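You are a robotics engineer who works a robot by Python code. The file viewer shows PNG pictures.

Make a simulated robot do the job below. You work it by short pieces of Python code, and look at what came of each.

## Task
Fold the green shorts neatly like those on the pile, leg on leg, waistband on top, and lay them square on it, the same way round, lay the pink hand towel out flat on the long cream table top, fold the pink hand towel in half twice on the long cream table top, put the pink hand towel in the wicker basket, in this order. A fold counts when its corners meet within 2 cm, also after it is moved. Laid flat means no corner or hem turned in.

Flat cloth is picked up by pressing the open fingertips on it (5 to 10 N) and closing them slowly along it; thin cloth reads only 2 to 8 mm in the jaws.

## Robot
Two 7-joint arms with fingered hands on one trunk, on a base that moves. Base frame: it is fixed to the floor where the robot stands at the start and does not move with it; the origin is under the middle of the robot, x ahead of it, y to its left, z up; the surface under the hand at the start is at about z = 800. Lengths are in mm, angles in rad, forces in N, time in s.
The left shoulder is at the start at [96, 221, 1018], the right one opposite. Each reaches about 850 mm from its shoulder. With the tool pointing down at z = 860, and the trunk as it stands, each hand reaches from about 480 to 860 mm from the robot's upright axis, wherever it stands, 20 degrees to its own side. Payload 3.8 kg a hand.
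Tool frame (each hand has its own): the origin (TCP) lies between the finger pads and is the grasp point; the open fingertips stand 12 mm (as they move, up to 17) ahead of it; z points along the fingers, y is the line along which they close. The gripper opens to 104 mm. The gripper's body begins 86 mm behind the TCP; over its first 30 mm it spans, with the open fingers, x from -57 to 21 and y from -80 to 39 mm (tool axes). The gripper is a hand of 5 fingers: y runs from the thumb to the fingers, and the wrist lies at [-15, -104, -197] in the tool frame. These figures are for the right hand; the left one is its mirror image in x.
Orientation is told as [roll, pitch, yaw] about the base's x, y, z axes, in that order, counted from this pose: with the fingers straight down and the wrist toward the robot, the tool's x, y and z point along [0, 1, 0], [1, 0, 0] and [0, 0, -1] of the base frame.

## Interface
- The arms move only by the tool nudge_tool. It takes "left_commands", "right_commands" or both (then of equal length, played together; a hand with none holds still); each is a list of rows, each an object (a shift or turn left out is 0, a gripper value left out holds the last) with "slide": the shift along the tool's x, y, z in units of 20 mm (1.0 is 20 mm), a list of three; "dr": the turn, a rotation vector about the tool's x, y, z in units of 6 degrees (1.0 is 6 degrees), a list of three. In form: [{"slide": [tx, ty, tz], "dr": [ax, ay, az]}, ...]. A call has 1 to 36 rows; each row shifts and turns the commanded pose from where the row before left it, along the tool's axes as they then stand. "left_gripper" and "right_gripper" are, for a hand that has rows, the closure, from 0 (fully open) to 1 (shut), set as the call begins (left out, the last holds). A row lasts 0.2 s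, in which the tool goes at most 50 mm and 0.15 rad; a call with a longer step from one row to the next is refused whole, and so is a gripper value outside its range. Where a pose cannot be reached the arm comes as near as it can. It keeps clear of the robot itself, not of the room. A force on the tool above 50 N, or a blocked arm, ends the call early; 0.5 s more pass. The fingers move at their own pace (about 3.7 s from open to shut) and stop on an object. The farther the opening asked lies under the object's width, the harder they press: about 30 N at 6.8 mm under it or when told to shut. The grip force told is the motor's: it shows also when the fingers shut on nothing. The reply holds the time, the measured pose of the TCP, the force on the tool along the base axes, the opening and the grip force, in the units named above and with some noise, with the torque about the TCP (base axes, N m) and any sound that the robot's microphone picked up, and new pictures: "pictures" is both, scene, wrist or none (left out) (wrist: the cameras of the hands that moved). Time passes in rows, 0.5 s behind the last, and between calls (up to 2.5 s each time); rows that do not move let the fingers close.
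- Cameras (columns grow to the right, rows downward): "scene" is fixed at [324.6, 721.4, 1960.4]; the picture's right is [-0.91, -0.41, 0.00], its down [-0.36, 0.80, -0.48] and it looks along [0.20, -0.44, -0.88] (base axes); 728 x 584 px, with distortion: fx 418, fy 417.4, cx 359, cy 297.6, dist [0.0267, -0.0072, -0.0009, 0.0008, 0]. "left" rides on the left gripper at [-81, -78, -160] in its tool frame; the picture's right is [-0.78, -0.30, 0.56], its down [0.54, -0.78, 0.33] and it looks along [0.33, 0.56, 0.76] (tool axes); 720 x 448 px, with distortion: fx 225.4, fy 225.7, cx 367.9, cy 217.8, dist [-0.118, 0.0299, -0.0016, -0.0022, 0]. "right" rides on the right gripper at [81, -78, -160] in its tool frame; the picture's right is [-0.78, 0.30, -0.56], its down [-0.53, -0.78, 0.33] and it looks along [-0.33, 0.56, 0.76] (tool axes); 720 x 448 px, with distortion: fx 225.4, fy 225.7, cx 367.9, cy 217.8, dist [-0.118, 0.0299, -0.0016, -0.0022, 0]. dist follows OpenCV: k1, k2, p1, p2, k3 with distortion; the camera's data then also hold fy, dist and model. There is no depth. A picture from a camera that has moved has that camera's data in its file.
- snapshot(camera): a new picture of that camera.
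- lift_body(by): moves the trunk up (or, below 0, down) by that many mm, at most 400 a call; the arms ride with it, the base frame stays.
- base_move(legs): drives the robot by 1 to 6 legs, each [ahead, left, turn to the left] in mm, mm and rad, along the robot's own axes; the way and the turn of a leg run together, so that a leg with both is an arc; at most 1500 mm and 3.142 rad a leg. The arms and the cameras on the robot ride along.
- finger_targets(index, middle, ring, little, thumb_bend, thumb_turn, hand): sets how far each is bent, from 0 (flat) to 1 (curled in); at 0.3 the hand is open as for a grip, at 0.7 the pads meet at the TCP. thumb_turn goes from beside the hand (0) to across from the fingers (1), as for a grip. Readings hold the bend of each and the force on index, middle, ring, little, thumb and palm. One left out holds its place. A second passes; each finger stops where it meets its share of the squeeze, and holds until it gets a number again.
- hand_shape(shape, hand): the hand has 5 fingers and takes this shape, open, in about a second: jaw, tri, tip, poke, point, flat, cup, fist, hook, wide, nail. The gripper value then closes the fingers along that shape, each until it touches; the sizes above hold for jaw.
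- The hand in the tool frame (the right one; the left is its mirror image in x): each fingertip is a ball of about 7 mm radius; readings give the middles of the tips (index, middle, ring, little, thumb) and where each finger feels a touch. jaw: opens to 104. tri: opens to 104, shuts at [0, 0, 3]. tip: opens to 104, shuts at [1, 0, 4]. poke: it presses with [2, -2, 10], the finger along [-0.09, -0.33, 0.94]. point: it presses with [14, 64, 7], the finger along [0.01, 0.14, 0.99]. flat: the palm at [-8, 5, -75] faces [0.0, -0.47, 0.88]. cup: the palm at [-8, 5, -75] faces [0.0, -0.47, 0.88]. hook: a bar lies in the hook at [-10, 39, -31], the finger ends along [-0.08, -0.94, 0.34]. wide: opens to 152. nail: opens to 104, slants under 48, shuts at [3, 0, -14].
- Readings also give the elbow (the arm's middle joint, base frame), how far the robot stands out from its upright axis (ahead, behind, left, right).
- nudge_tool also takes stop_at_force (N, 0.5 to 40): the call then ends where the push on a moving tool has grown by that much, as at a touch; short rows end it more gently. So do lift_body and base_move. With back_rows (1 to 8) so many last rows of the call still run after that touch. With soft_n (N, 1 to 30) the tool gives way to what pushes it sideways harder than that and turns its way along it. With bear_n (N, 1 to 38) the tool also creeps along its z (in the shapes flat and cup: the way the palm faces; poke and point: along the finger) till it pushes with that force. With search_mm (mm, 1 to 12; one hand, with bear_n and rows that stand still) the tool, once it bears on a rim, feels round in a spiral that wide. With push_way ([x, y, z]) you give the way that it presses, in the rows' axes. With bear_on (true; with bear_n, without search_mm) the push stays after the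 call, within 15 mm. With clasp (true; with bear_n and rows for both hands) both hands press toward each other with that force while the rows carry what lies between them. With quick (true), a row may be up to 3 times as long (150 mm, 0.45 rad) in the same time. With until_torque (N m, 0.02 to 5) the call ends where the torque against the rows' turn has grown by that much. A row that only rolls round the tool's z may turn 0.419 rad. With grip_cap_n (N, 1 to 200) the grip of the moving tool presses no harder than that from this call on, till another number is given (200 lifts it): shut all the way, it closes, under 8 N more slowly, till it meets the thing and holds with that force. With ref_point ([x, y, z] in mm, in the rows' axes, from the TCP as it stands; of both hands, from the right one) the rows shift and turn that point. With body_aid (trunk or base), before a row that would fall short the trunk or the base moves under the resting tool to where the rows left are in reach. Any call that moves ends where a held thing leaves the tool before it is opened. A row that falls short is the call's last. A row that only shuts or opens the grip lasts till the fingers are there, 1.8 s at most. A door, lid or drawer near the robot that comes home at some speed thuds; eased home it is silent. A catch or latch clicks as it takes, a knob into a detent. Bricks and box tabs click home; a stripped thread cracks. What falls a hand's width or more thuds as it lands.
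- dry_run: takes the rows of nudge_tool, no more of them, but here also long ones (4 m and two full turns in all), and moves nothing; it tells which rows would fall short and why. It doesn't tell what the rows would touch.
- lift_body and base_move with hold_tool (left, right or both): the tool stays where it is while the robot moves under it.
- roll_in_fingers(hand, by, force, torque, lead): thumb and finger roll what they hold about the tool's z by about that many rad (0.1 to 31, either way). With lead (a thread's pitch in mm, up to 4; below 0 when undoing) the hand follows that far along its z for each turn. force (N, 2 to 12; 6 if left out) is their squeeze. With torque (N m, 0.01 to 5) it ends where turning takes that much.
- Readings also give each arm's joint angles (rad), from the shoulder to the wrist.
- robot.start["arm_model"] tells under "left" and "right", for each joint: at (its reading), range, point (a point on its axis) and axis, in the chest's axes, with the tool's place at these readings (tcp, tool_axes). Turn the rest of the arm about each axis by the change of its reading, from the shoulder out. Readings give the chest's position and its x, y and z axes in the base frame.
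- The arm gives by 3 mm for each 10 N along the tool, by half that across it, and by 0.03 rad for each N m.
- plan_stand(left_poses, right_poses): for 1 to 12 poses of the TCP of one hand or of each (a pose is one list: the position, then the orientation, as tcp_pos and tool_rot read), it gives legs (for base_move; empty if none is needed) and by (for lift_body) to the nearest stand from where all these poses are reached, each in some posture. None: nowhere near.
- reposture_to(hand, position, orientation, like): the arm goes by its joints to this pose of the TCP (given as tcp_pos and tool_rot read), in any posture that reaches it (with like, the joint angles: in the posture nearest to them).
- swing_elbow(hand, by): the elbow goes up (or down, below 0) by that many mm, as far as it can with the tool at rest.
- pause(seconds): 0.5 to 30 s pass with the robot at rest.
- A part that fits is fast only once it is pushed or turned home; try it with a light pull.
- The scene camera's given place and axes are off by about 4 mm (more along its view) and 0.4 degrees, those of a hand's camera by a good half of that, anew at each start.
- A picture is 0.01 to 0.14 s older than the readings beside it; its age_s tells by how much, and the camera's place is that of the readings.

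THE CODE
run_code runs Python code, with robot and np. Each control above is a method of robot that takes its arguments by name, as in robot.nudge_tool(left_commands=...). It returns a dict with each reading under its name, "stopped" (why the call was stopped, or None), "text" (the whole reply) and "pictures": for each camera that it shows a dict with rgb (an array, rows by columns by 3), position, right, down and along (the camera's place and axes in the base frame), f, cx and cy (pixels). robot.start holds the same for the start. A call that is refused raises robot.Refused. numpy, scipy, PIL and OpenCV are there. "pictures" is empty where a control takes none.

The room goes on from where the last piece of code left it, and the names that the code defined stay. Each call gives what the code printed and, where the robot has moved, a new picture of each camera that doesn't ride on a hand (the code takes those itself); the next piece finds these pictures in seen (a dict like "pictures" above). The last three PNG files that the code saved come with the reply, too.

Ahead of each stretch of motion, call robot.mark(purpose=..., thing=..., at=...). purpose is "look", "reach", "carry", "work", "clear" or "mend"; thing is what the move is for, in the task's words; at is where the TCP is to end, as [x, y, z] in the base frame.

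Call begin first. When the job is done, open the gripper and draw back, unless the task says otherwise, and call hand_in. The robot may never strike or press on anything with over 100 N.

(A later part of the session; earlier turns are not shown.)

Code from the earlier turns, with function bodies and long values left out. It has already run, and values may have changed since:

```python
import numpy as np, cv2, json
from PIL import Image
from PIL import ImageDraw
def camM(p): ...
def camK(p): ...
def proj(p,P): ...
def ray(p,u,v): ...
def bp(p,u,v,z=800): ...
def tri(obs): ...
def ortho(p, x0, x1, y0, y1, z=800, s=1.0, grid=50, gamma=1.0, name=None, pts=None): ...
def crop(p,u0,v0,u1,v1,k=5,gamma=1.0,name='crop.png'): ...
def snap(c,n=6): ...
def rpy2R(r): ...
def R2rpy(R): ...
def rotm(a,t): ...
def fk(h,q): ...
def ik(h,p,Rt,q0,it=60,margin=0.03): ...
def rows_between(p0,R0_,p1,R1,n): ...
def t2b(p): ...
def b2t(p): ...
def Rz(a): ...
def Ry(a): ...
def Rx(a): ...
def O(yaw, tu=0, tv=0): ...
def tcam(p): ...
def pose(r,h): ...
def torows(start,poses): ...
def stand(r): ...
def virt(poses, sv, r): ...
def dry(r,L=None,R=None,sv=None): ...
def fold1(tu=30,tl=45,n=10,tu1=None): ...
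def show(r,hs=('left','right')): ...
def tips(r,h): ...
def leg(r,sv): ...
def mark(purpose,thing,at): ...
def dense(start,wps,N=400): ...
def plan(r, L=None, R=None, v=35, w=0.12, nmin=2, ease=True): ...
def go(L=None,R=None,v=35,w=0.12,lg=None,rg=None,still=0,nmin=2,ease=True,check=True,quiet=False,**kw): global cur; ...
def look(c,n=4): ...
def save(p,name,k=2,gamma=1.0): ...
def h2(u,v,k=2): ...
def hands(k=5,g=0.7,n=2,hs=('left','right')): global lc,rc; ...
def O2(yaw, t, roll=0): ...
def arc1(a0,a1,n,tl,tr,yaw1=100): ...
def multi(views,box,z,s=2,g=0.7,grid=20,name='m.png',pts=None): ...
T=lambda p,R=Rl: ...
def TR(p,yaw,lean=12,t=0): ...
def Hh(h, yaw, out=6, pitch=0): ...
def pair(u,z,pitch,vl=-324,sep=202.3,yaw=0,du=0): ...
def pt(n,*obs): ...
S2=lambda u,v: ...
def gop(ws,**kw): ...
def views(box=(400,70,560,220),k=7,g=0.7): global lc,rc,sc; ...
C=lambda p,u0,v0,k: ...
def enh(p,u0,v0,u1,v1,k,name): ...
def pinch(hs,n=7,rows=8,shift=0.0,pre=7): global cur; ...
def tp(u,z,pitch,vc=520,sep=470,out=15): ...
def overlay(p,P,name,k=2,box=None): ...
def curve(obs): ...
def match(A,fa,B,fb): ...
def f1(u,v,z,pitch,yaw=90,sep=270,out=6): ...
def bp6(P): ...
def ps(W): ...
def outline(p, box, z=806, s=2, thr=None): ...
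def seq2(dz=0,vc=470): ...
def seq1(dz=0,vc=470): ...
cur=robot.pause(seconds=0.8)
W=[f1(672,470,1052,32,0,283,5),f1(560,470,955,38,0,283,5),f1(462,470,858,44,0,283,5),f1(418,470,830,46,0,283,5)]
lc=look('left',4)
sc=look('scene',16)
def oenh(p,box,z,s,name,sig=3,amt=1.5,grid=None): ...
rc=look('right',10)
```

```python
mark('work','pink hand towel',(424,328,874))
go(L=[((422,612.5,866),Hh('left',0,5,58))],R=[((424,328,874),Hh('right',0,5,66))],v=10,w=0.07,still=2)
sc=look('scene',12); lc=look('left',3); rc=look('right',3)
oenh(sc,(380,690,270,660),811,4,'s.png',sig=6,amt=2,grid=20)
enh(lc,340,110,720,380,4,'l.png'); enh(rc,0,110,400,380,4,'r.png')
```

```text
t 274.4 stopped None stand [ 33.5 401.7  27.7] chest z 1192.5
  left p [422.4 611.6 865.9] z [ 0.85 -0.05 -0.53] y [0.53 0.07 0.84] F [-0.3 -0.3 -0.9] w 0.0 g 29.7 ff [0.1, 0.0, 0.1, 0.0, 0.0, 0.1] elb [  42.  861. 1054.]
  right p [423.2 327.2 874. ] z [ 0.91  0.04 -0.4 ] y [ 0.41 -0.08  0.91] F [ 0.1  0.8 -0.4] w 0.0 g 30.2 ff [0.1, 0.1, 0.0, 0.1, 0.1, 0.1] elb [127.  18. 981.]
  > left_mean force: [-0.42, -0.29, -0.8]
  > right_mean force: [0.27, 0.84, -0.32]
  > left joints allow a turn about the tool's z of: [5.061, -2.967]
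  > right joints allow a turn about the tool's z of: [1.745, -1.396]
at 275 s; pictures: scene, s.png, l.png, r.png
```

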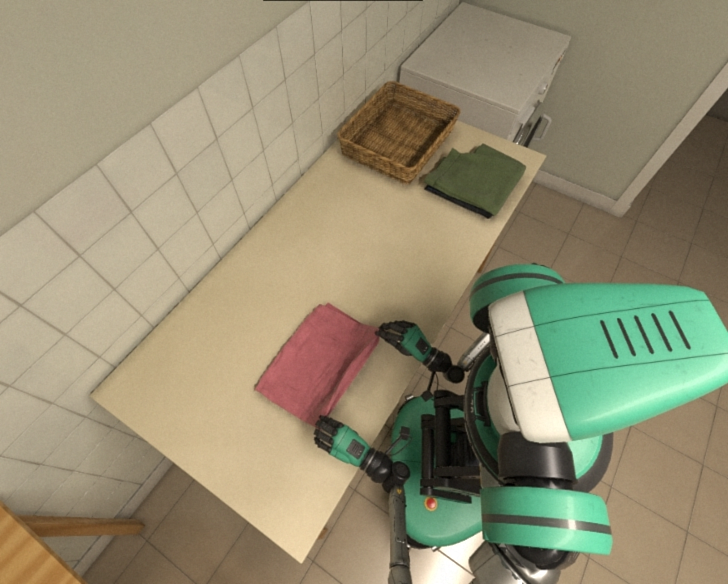

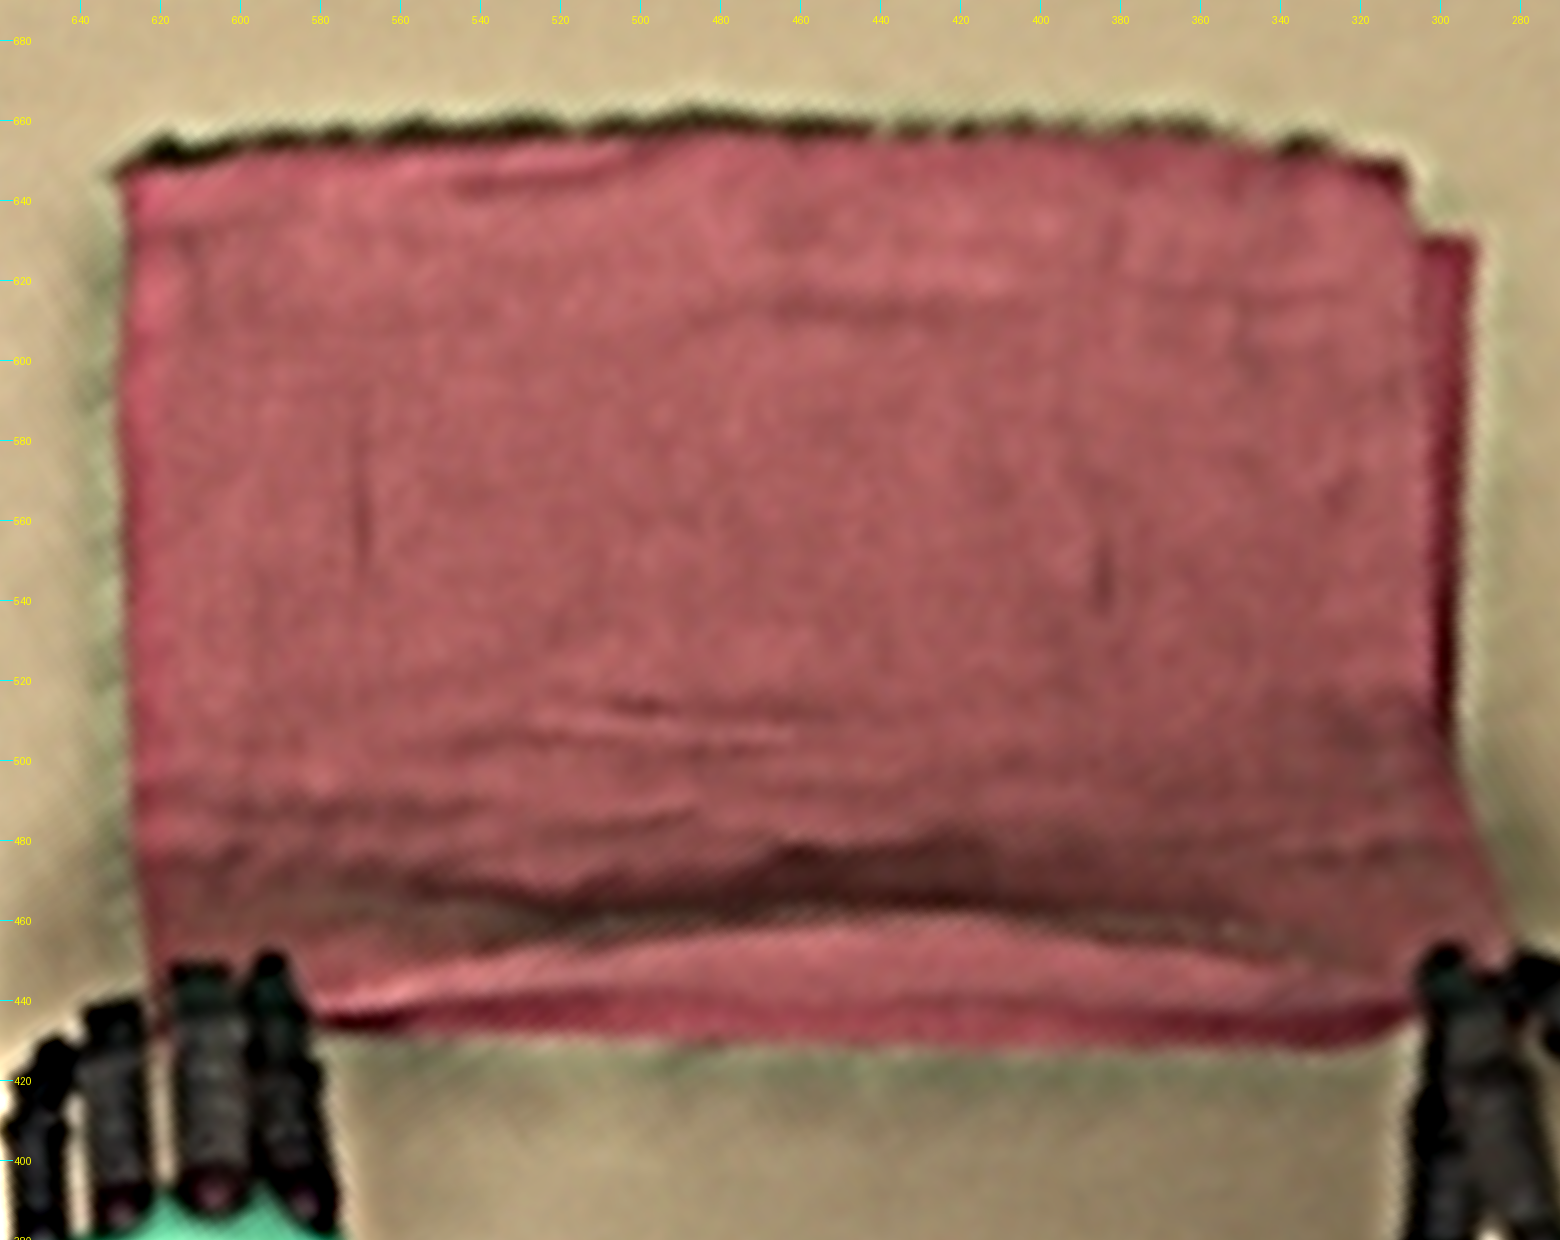

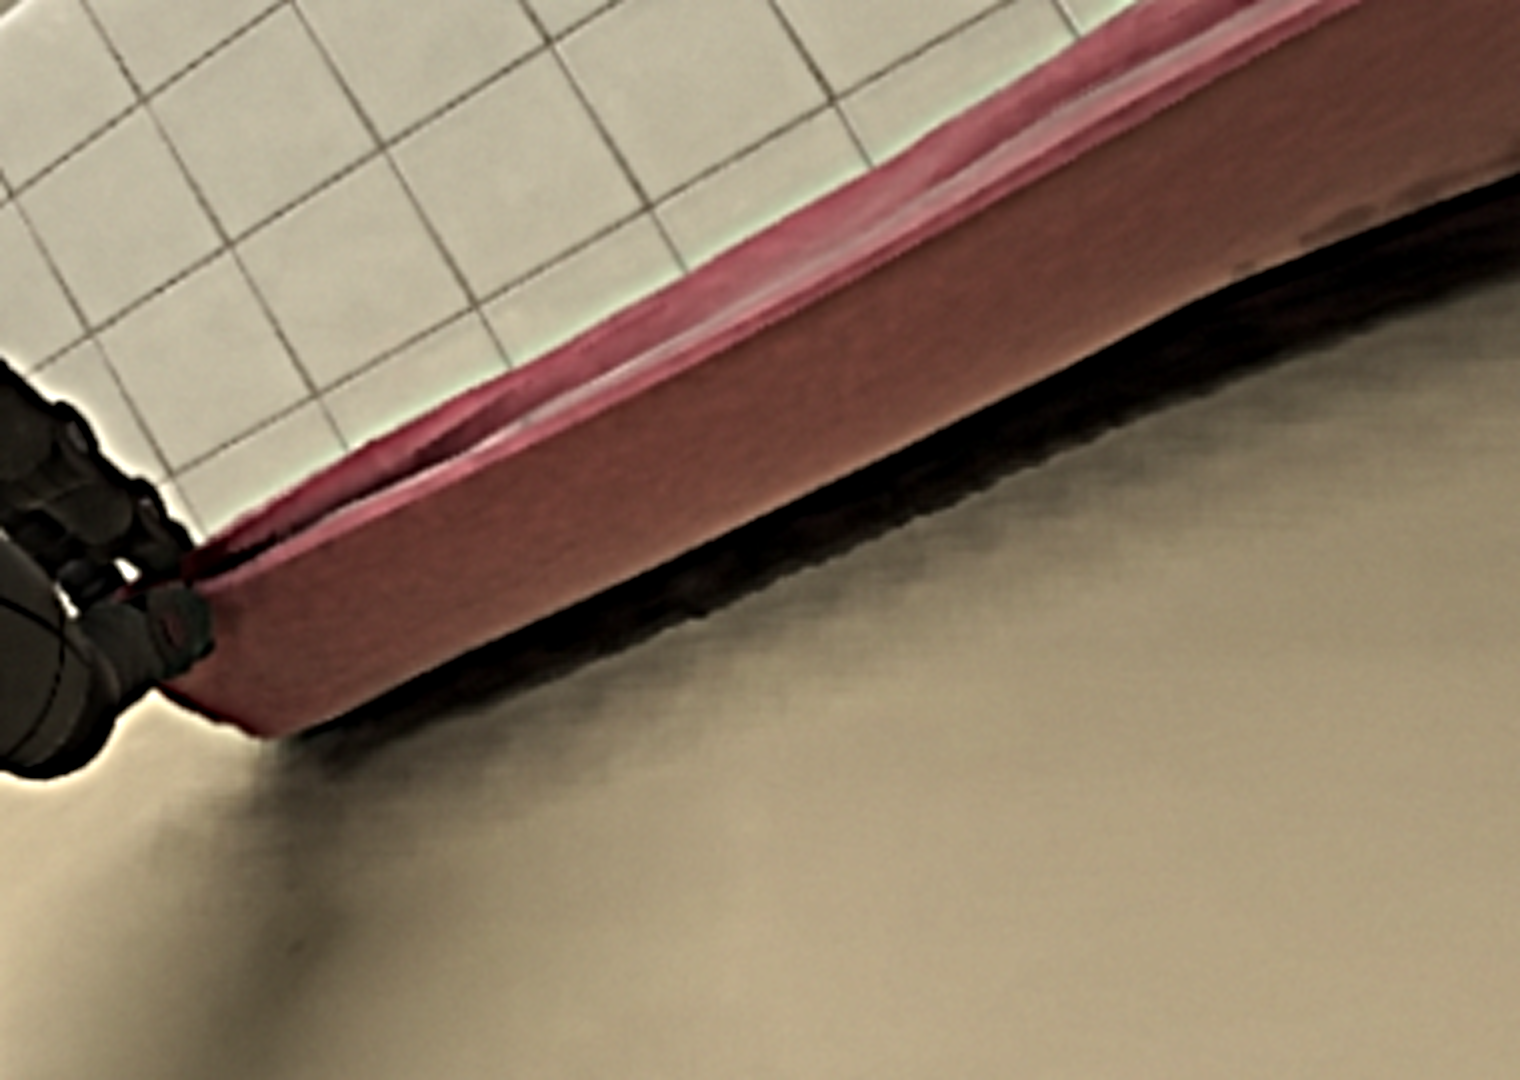

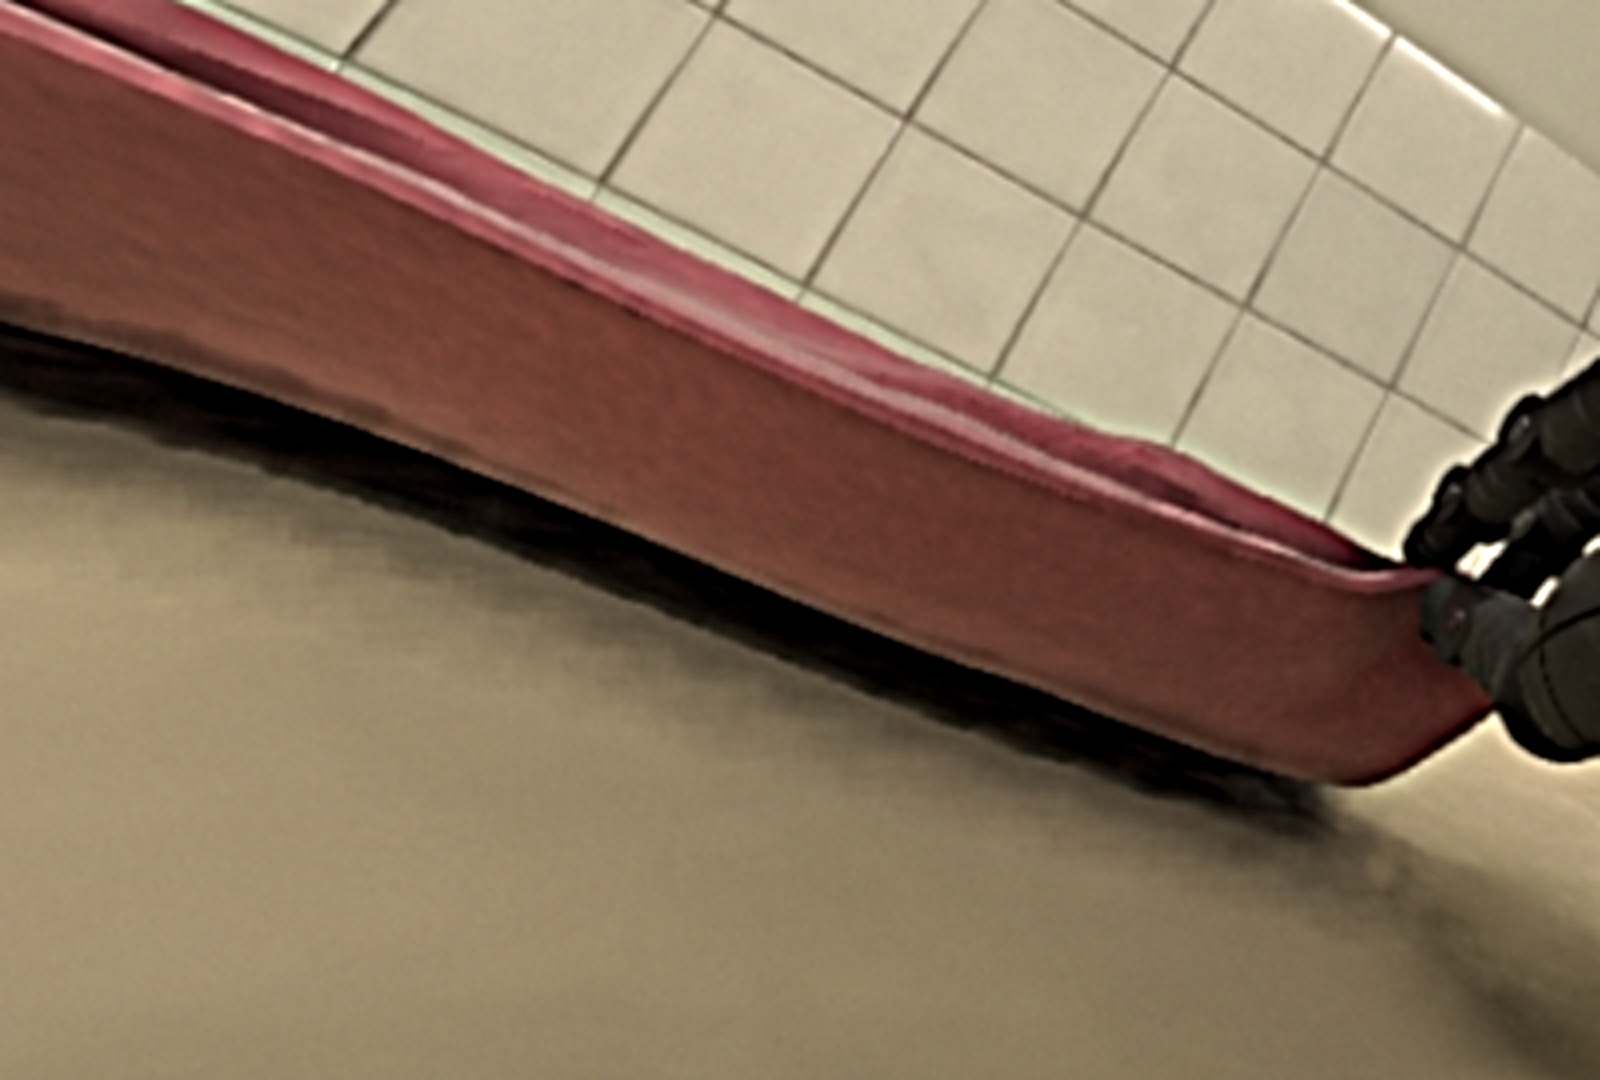

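```python
def onplane(o,ax,val):
    d=ray(*o); p=o[0]['position']; return (p+d*(val-p[ax])/d[ax]).round(1)
Rc=C(rc,0,110,4); Lc=C(lc,340,110,4)
print(rc['position'],lc['position'])
for q in [(1490,712),(1440,745),(1390,778),(1350,785),(1300,772)]: print(q,onplane(Rc(*q),1,308))
for q in [(160,690),(210,718),(262,738),(300,730)]: print(q,onplane(Lc(*q),1,632))
print('silhouette on z=806')
for q in [(1200,735),(900,635),(600,515),(300,408),(10,322)]: print(q,onplane(Rc(*q),2,806),onplane(Rc(*q),2,812))
for q in [(450,665),(800,490),(1200,298),(1500,180)]: print(q,onplane(Lc(*q),2,806),onplane(Lc(*q),2,812))
print(tips(cur,'right').round(1),tips(cur,'left').round(1))
crop(rc,0,110,400,380,4,0.45,'r.png'); crop(lc,340,110,720,380,4,0.45,'l.png')
```

```text
[244.50818419 408.23491749 874.5       ] [244.88382503 535.13467673 890.3       ]
(1490, 712) [422.7 308.  854.3]
(1440, 745) [437.7 308.  841.1]
(1390, 778) [454.7 308.  826.1]
(1350, 785) [475.5 308.  815.9]
(1300, 772) [514.8 308.  804.4]
(160, 690) [453.8 632.  835.5]
(210, 718) [473.8 632.  817.5]
(262, 738) [502.1 632.  796.5]
(300, 730) [538.5 632.  780.8]
silhouette on z=806
(1200, 735) [508.6 343.  806. ] [485.5 348.7 812. ]
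(900, 635) [492.5 426.1 806. ] [470.7 424.6 812. ]
(600, 515) [489.3 494.3 806. ] [467.9 486.8 812. ]
(300, 408) [484.8 545.3 806. ] [463.8 533.3 812. ]
(10, 322) [484.6 577.5 806. ] [463.6 562.7 812. ]
(450, 665) [473.4 567.  806. ] [457.2 564.7 812. ]
(800, 490) [486.2 473.2 806. ] [469.1 477.6 812. ]
(1200, 298) [493.  380.1 806. ] [475.3 391.1 812. ]
(1500, 180) [496. 336. 806.] [478.1 350.2 812. ]
[[433.4 334.9 883.4]
 [432.3 313.2 880. ]
 [423.9 299.7 870.6]
 [412.2 283.9 875.9]
 [422.6 327.3 871.5]] [[431.3 604.9 869.3]
 [429.6 620.9 865.6]
 [422.3 638.6 863.8]
 [412.4 654.9 870.1]
 [419.6 605.6 857.5]]
at 275 s; pictures: r.png, l.png
```

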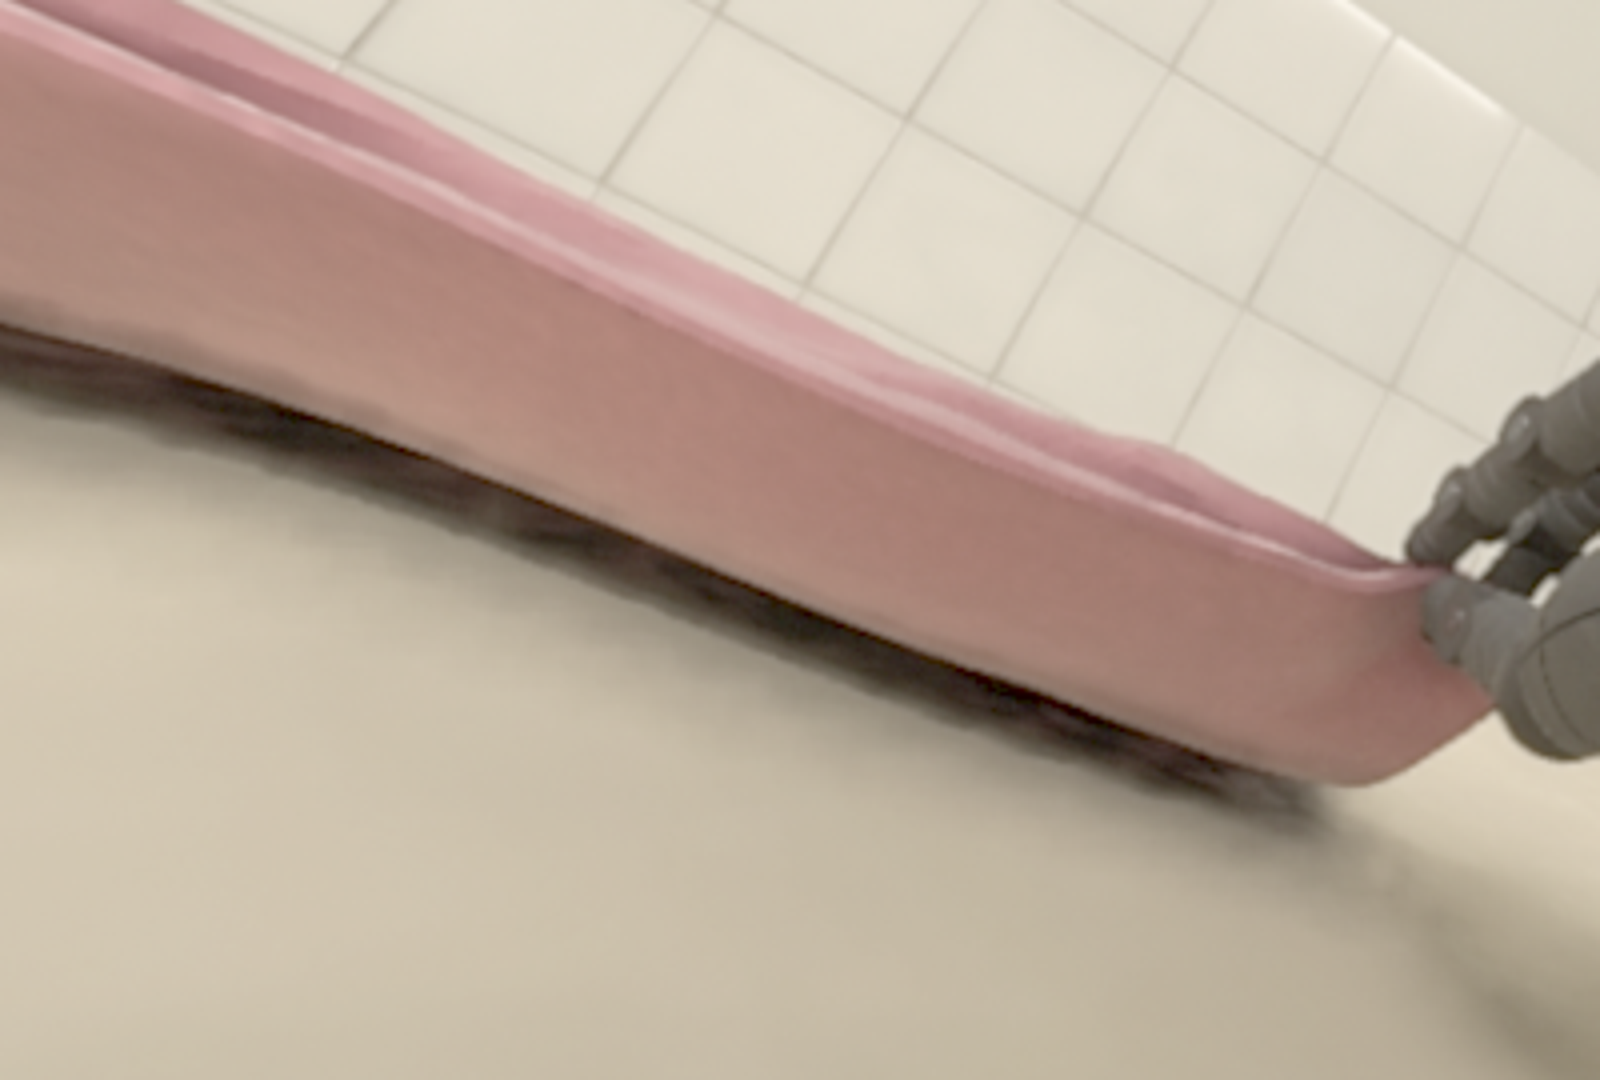

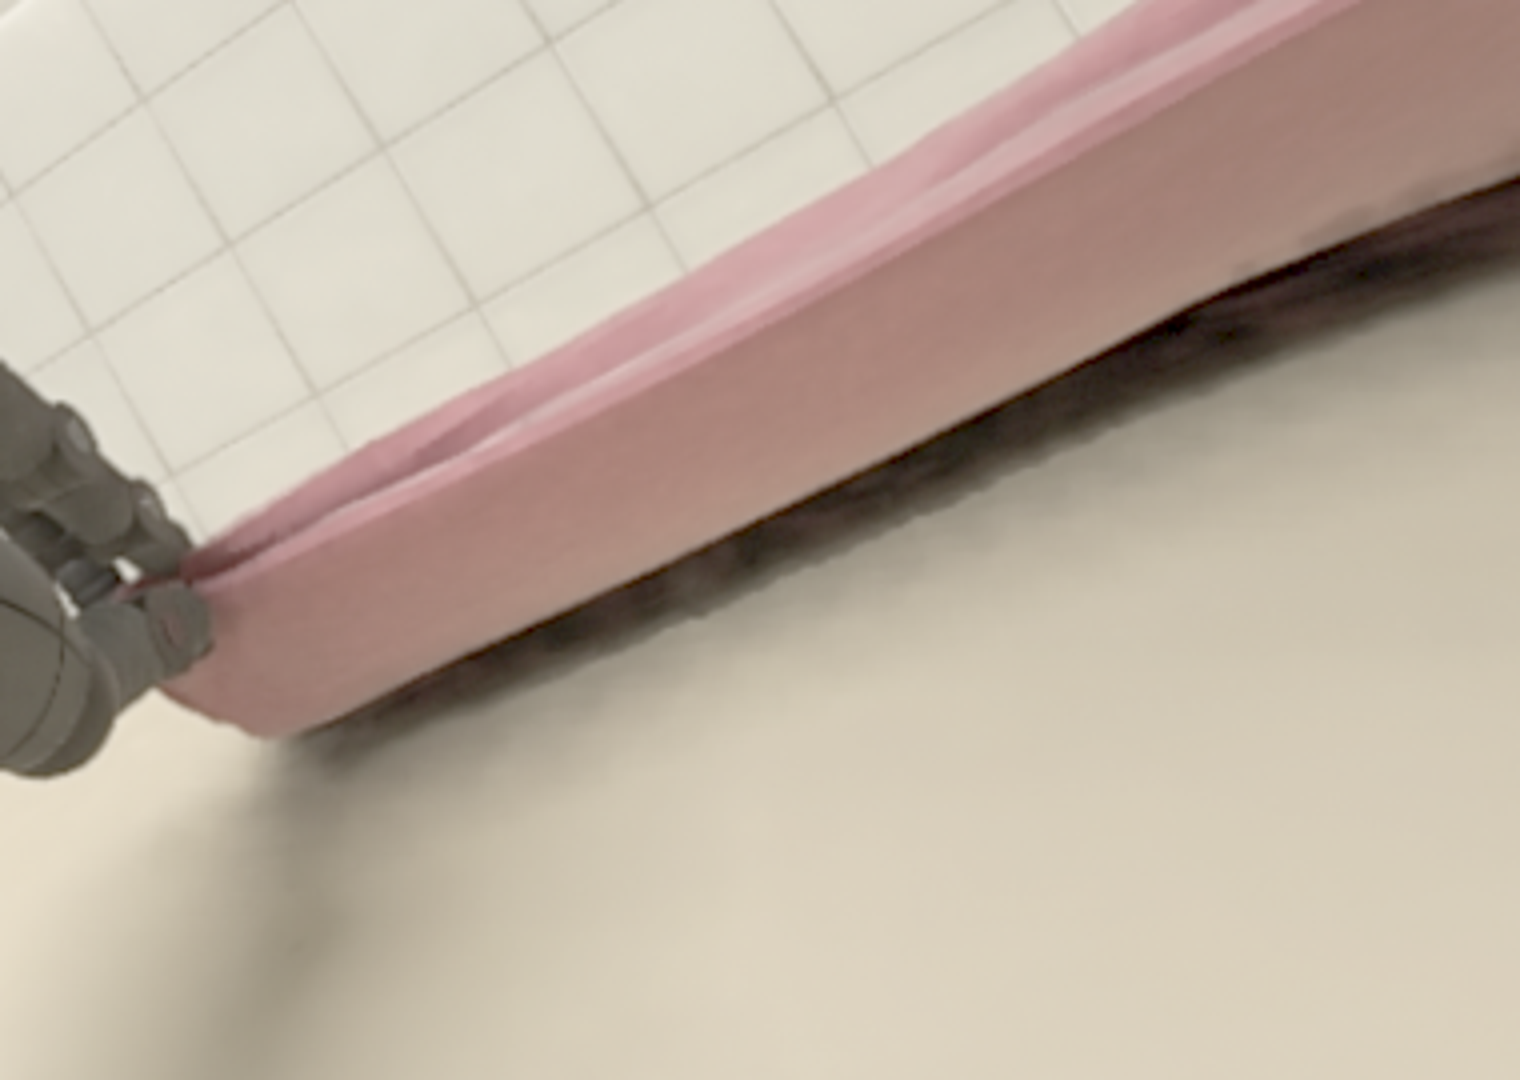

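```python
def camat(c,h,P):
    p0,R0_=pose(cur,h); p,R=P; M=R@R0_.T; d=dict(c)
    d['position']=np.asarray(p)+M@(c['position']-p0)
    for k in('right','down','along'): d[k]=M@np.asarray(c[k])
    return d
lch=camat(lc,'left',((731.9,611.4,1082.),Hh('left',0,5,30))); rch=camat(rc,'right',((731,329.7,1081.1),Hh('right',0,5,30)))
S=C(sc,130,180,4)
def Ssh(*q):
    o=S(*q); d=dict(o[0]); d['position']=d['position']+[0,6,0]; return (d,)+o[1:]
pt('hang right',Ssh(708,434),C(rch,0,180,4)(1126,843))
pt('hang left',Ssh(380,748),C(lch,320,180,4)(590,820))
for z in (820,830,840,850): print(z,onplane(C(rch,0,180,4)(1126,843),2,z),onplane(C(lch,320,180,4)(590,820),2,z),onplane(Ssh(708,434),2,z),onplane(Ssh(380,748),2,z))
def rev(c0,yaw,L=255,p0=0,p1=-30):
    d=Rz(yaw)@np.array([1.,0,0]); c=np.array(c0,float)
    return [f1(*(c+d[:2]*s),z,p,yaw,283,5) for s,z,p in [(0,1085,p0),(0.2*L,1050,p0*.7+p1*.3),(0.6*L,945,p1*.8),(L,832,p1)]]
for c0,yaw in [((370,470),0),((400,440),20),((420,420),35),((450,380),50),((480,340),65),((520,300),90)]:
    W=[f1(500,470,1085,20,yaw/2,283,5)]+rev(c0,yaw); print(c0,yaw,dry(cur,[w[0] for w in W],[w[1] for w in W])[:330])
```

```text
hang right [711.5 297.9 824.7] [2.3 2.3]
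hang left [731.9 627.9 831.4] [17.9 17.9]
820 [715.3 297.6 820. ] [717.8 624.  820. ] [711.4 295.  820. ] [756.3 630.6 820. ]
830 [711.7 300.4 830. ] [714.2 621.7 830. ] [707.  299.2 830. ] [751.6 631.8 830. ]
840 [708.1 303.2 840. ] [710.5 619.5 840. ] [702.7 303.3 840. ] [746.8 632.9 840. ]
850 [704.5 306.  850. ] [706.9 617.3 850. ] [698.3 307.5 850. ] [742.1 634.1 850. ]
(370, 470) 0 left hand would fall short: row 5 (row 5: the arm is stretched; short by 63.0 mm and 0.052 rad; the last pose is in reach with the trunk moved by -150.0 mm; with body_aid the robot looks for a place from which the rows are in reach)
right hand would fall short: row 1, 2, 3, 4, 5 (row 1: joint 4 at its end (1 is at the shoulder);
(400, 440) 20 left hand would fall short: row 5 (row 5: the arm is stretched; short by 19.0 mm and 0.017 rad; the last pose is in reach with the trunk moved by -150.0 mm; with body_aid the robot looks for a place from which the rows are in reach)
right hand would fall short: row 1, 2, 3, 4, 5 (row 1: joint 4 at its end (1 is at the shoulder);
(420, 420) 35 right hand would fall short: row 1, 2, 3, 4, 5 (row 1: joint 4 at its end (1 is at the shoulder); short by 180.0 mm and 0.663 rad; another posture of the arm reaches the last pose; with body_aid the robot looks for a place from which the rows are in reach)
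(450, 380) 50 right hand would fall short: row 1, 2, 3, 4, 5 (row 1: joint 4 at its end (1 is at the shoulder); short by 186.0 mm and 0.698 rad; the last pose is in reach with the trunk moved by -50.0 mm; with body_aid the robot looks for a place from which the rows are in reach)
(480, 340) 65 right hand would fall short: row 1, 2, 3, 4, 5 (row 1: joint 4 at its end (1 is at the shoulder); short by 193.0 mm and 0.75 rad; the last pose is in reach with the trunk moved by -200.0 mm; with body_aid the robot looks for a place from which the rows are in reach)
(520, 300) 90 left hand would fall short: row 2, 3 (row 2: joint 2, 6 at its end (1 is at the shoulder); short by 88.0 mm and 0.262 rad; another posture of the arm reaches the last pose; with body_aid the robot looks for a place from which the rows are in reach)
right hand would fall short: row 1, 2, 3, 4, 5 (row 1: joint 4 at its end (1 is a
at 275 s; pictures: scene
```

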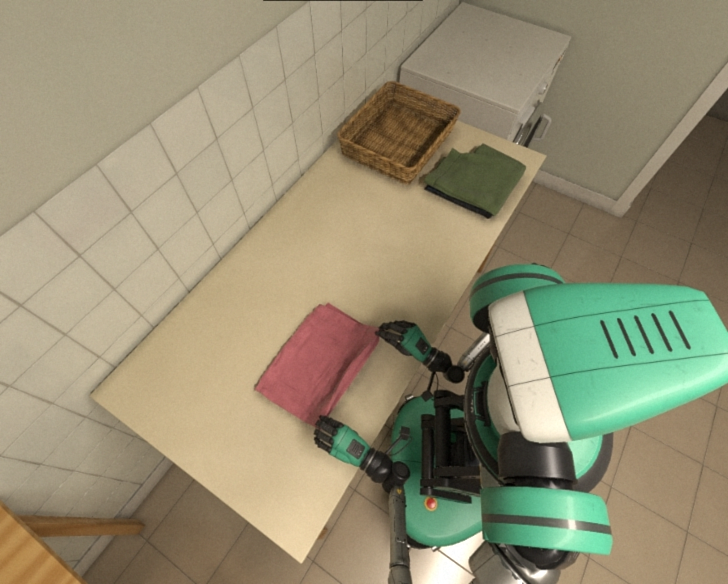

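```python
W=[f1(500,468,935,50,0,284,5),f1(620,462,1035,40,0,284,5),f1(755,455,1098,36,0,284,5)]
W2=[f1(690,458,1062,36,0,284,5),f1(620,462,1028,38,0,284,5),f1(520,466,945,42,0,284,5),f1(440,470,865,45,0,284,5),f1(400,470,830,46,0,284,5)]
print(dry(cur,[w[0] for w in W+W2],[w[1] for w in W+W2]))
mark('mend','pink hand towel',(755,313,1098))
go(L=[w[0] for w in W],R=[w[1] for w in W],v=26,still=3)
cur=robot.pause(seconds=1.0)
sc=look('scene',3); lc=look('left',2); rc=look('right',2)
crop(sc,150,200,350,400,6,0.8,'s.png')
crop(lc,320,180,720,448,4,0.8,'l.png')
crop(rc,0,180,400,448,4,0.8,'r.png')
```

```text
right hand would fall short: row 2, 3, 6, 7, 8 (row 2: joint 4 at its end (1 is at the shoulder); short by 147.0 mm and 0.175 rad; another posture of the arm reaches the last pose; with body_aid the robot looks for a place from which the rows are in reach)
Traceback (most recent call last):
  File "code100", line 5, in <module>
    go(L=[w[0] for w in W],R=[w[1] for w in W],v=26,still=3)
    ~~^^^^^^^^^^^^^^^^^^^^^^^^^^^^^^^^^^^^^^^^^^^^^^^^^^^^^^
  File "code8", line 49, in go
    if 'fall short' in t: raise Exception(t)
                          ^^^^^^^^^^^^^^^^^^
Exception: right hand would fall short: row 6, 7, 8, 9, 10, 11 (row 6: joint 4 at its end (1 is at the shoulder); short by 16.0 mm and 0.017 rad; another posture of the arm reaches the last pose; with body_aid the robot looks for a place from which the rows are in reach)
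left fingertips at the last pose, as now bent (base frame): [[841.0, 475.0, 1098.0], [841.0, 492.0, 1095.0], [837.0, 510.0, 1096.0], [834.0, 527.0, 1105.0], [826.0, 478.0, 1092.0]]
right fingertips at the last pose, as now bent (base frame): [[807.0, 206.0, 1101.0], [803.0, 186.0, 1098.0], [788.0, 173.0, 1094.0], [780.0, 158.0, 1104.0], [791.0, 201.0, 1096.0]]
at 275 s; pictures: scene
```

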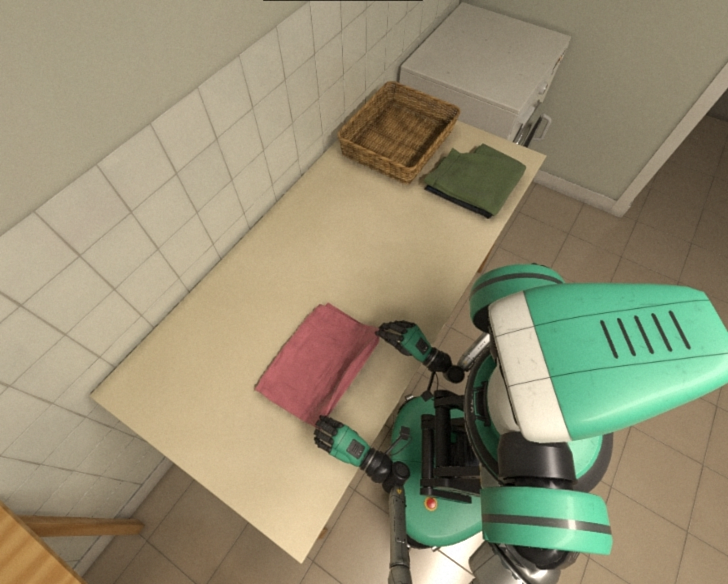

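```python
def chk(W,v=26):
    pl=plan(cur,[w[0] for w in W],[w[1] for w in W],v,0.12,2,True)
    a={h+'_commands':torows(pose(cur,h),pl[h]) for h in pl}
    if len(a['left_commands'])>36: return 'too long %d'%len(a['left_commands'])
    return '; '.join(l[:150] for l in robot.dry_run(**a)['text'].split('\n') if 'fingertips at' not in l)
for vc in (470,490):
  for pit in ((42,34,32),(36,28,30),(50,42,38)):
    W=[f1(505,470,920,pit[0],0,284,5),f1(635,vc,1015,pit[1],0,284,5),f1(750,vc,1095,pit[2],0,284,5)]
    print(vc,pit,chk(W))
print(cur['right_joint angles'])
```

```text
470 (42, 34, 32) right hand would fall short: row 5, 6 (row 5: joint 4 at its end (1 is at the shoulder); short by 5.0 mm and 0.017 rad; another posture of the arm rea
470 (36, 28, 30) right hand would fall short: row 5, 6, 7, 8, 9, 10, 11, 12, 13, 14, 15 (row 5: joint 4 at its end (1 is at the shoulder); short by 10.0 mm and 0.052 r
470 (50, 42, 38) every row is in reach
490 (42, 34, 32) right hand would fall short: row 5, 6 (row 5: joint 4 at its end (1 is at the shoulder); short by 5.0 mm and 0.017 rad; another posture of the arm rea
490 (36, 28, 30) right hand would fall short: row 5, 6, 7, 8, 9, 10, 11, 12, 13, 14, 16 (row 5: joint 4 at its end (1 is at the shoulder); short by 10.0 mm and 0.052 r
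490 (50, 42, 38) every row is in reach
[-0.565, 0.637, -0.618, 2.161, -1.826, -1.435, 2.002]
at 275 s; pictures: scene
```

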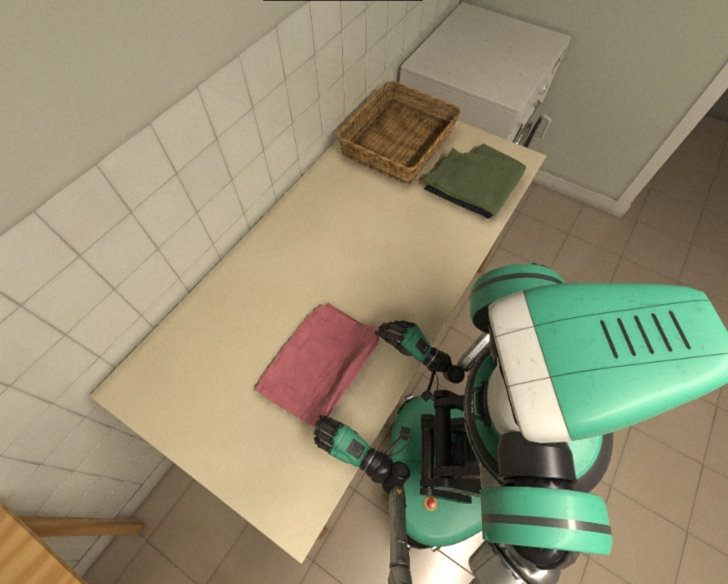

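```python
for W in ([f1(505,470,940,58,0,284,5),f1(625,470,1040,50,0,284,5),f1(755,470,1098,38,0,284,5)],
          [f1(505,470,920,50,0,284,5),f1(635,470,1015,42,0,284,5),f1(750,470,1095,38,0,284,5)]):
    t=chk(W); print(t)
    if 'short' not in t: break
go(L=[w[0] for w in W],R=[w[1] for w in W],v=26,still=3)
cur=robot.pause(seconds=1.0)
sc=look('scene',3); lc=look('left',2); rc=look('right',2)
crop(sc,150,200,350,400,6,0.8,'s.png')
crop(lc,320,180,720,448,4,0.8,'l.png')
crop(rc,0,180,400,448,4,0.8,'r.png')
```

```text
every row is in reach
t 278.9 stopped None stand [ 33.5 401.7  27.7] chest z 1192.8
  left p [ 754.1  613.9 1099. ] z [ 0.62 -0.06 -0.78] y [0.79 0.06 0.61] F [-0.2 -0.8 -0.9] w 0.0 g 30.4 ff [0.0, 0.0, 0.0, 0.1, 0.0, 0.1] elb [ 234.  719. 1234.]
  right p [ 755.5  328.5 1098.3] z [ 0.62  0.06 -0.78] y [ 0.79 -0.05  0.61] F [ 0.2  1.5 -0.4] w 0.0 g 30.2 ff [0.1, 0.0, 0.0, 0.0, 0.1, 0.1] elb [ 370.   88. 1021.]
  > left_mean force: [-0.32, -0.8, -0.89]
  > right_mean force: [0.36, 1.46, -0.34]
  > left joints allow a turn about the tool's z of: [0.698, -1.047]
  > right joints allow a turn about the tool's z of: [3.316, -3.84]
at 283 s; pictures: scene, s.png, l.png, r.png
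```

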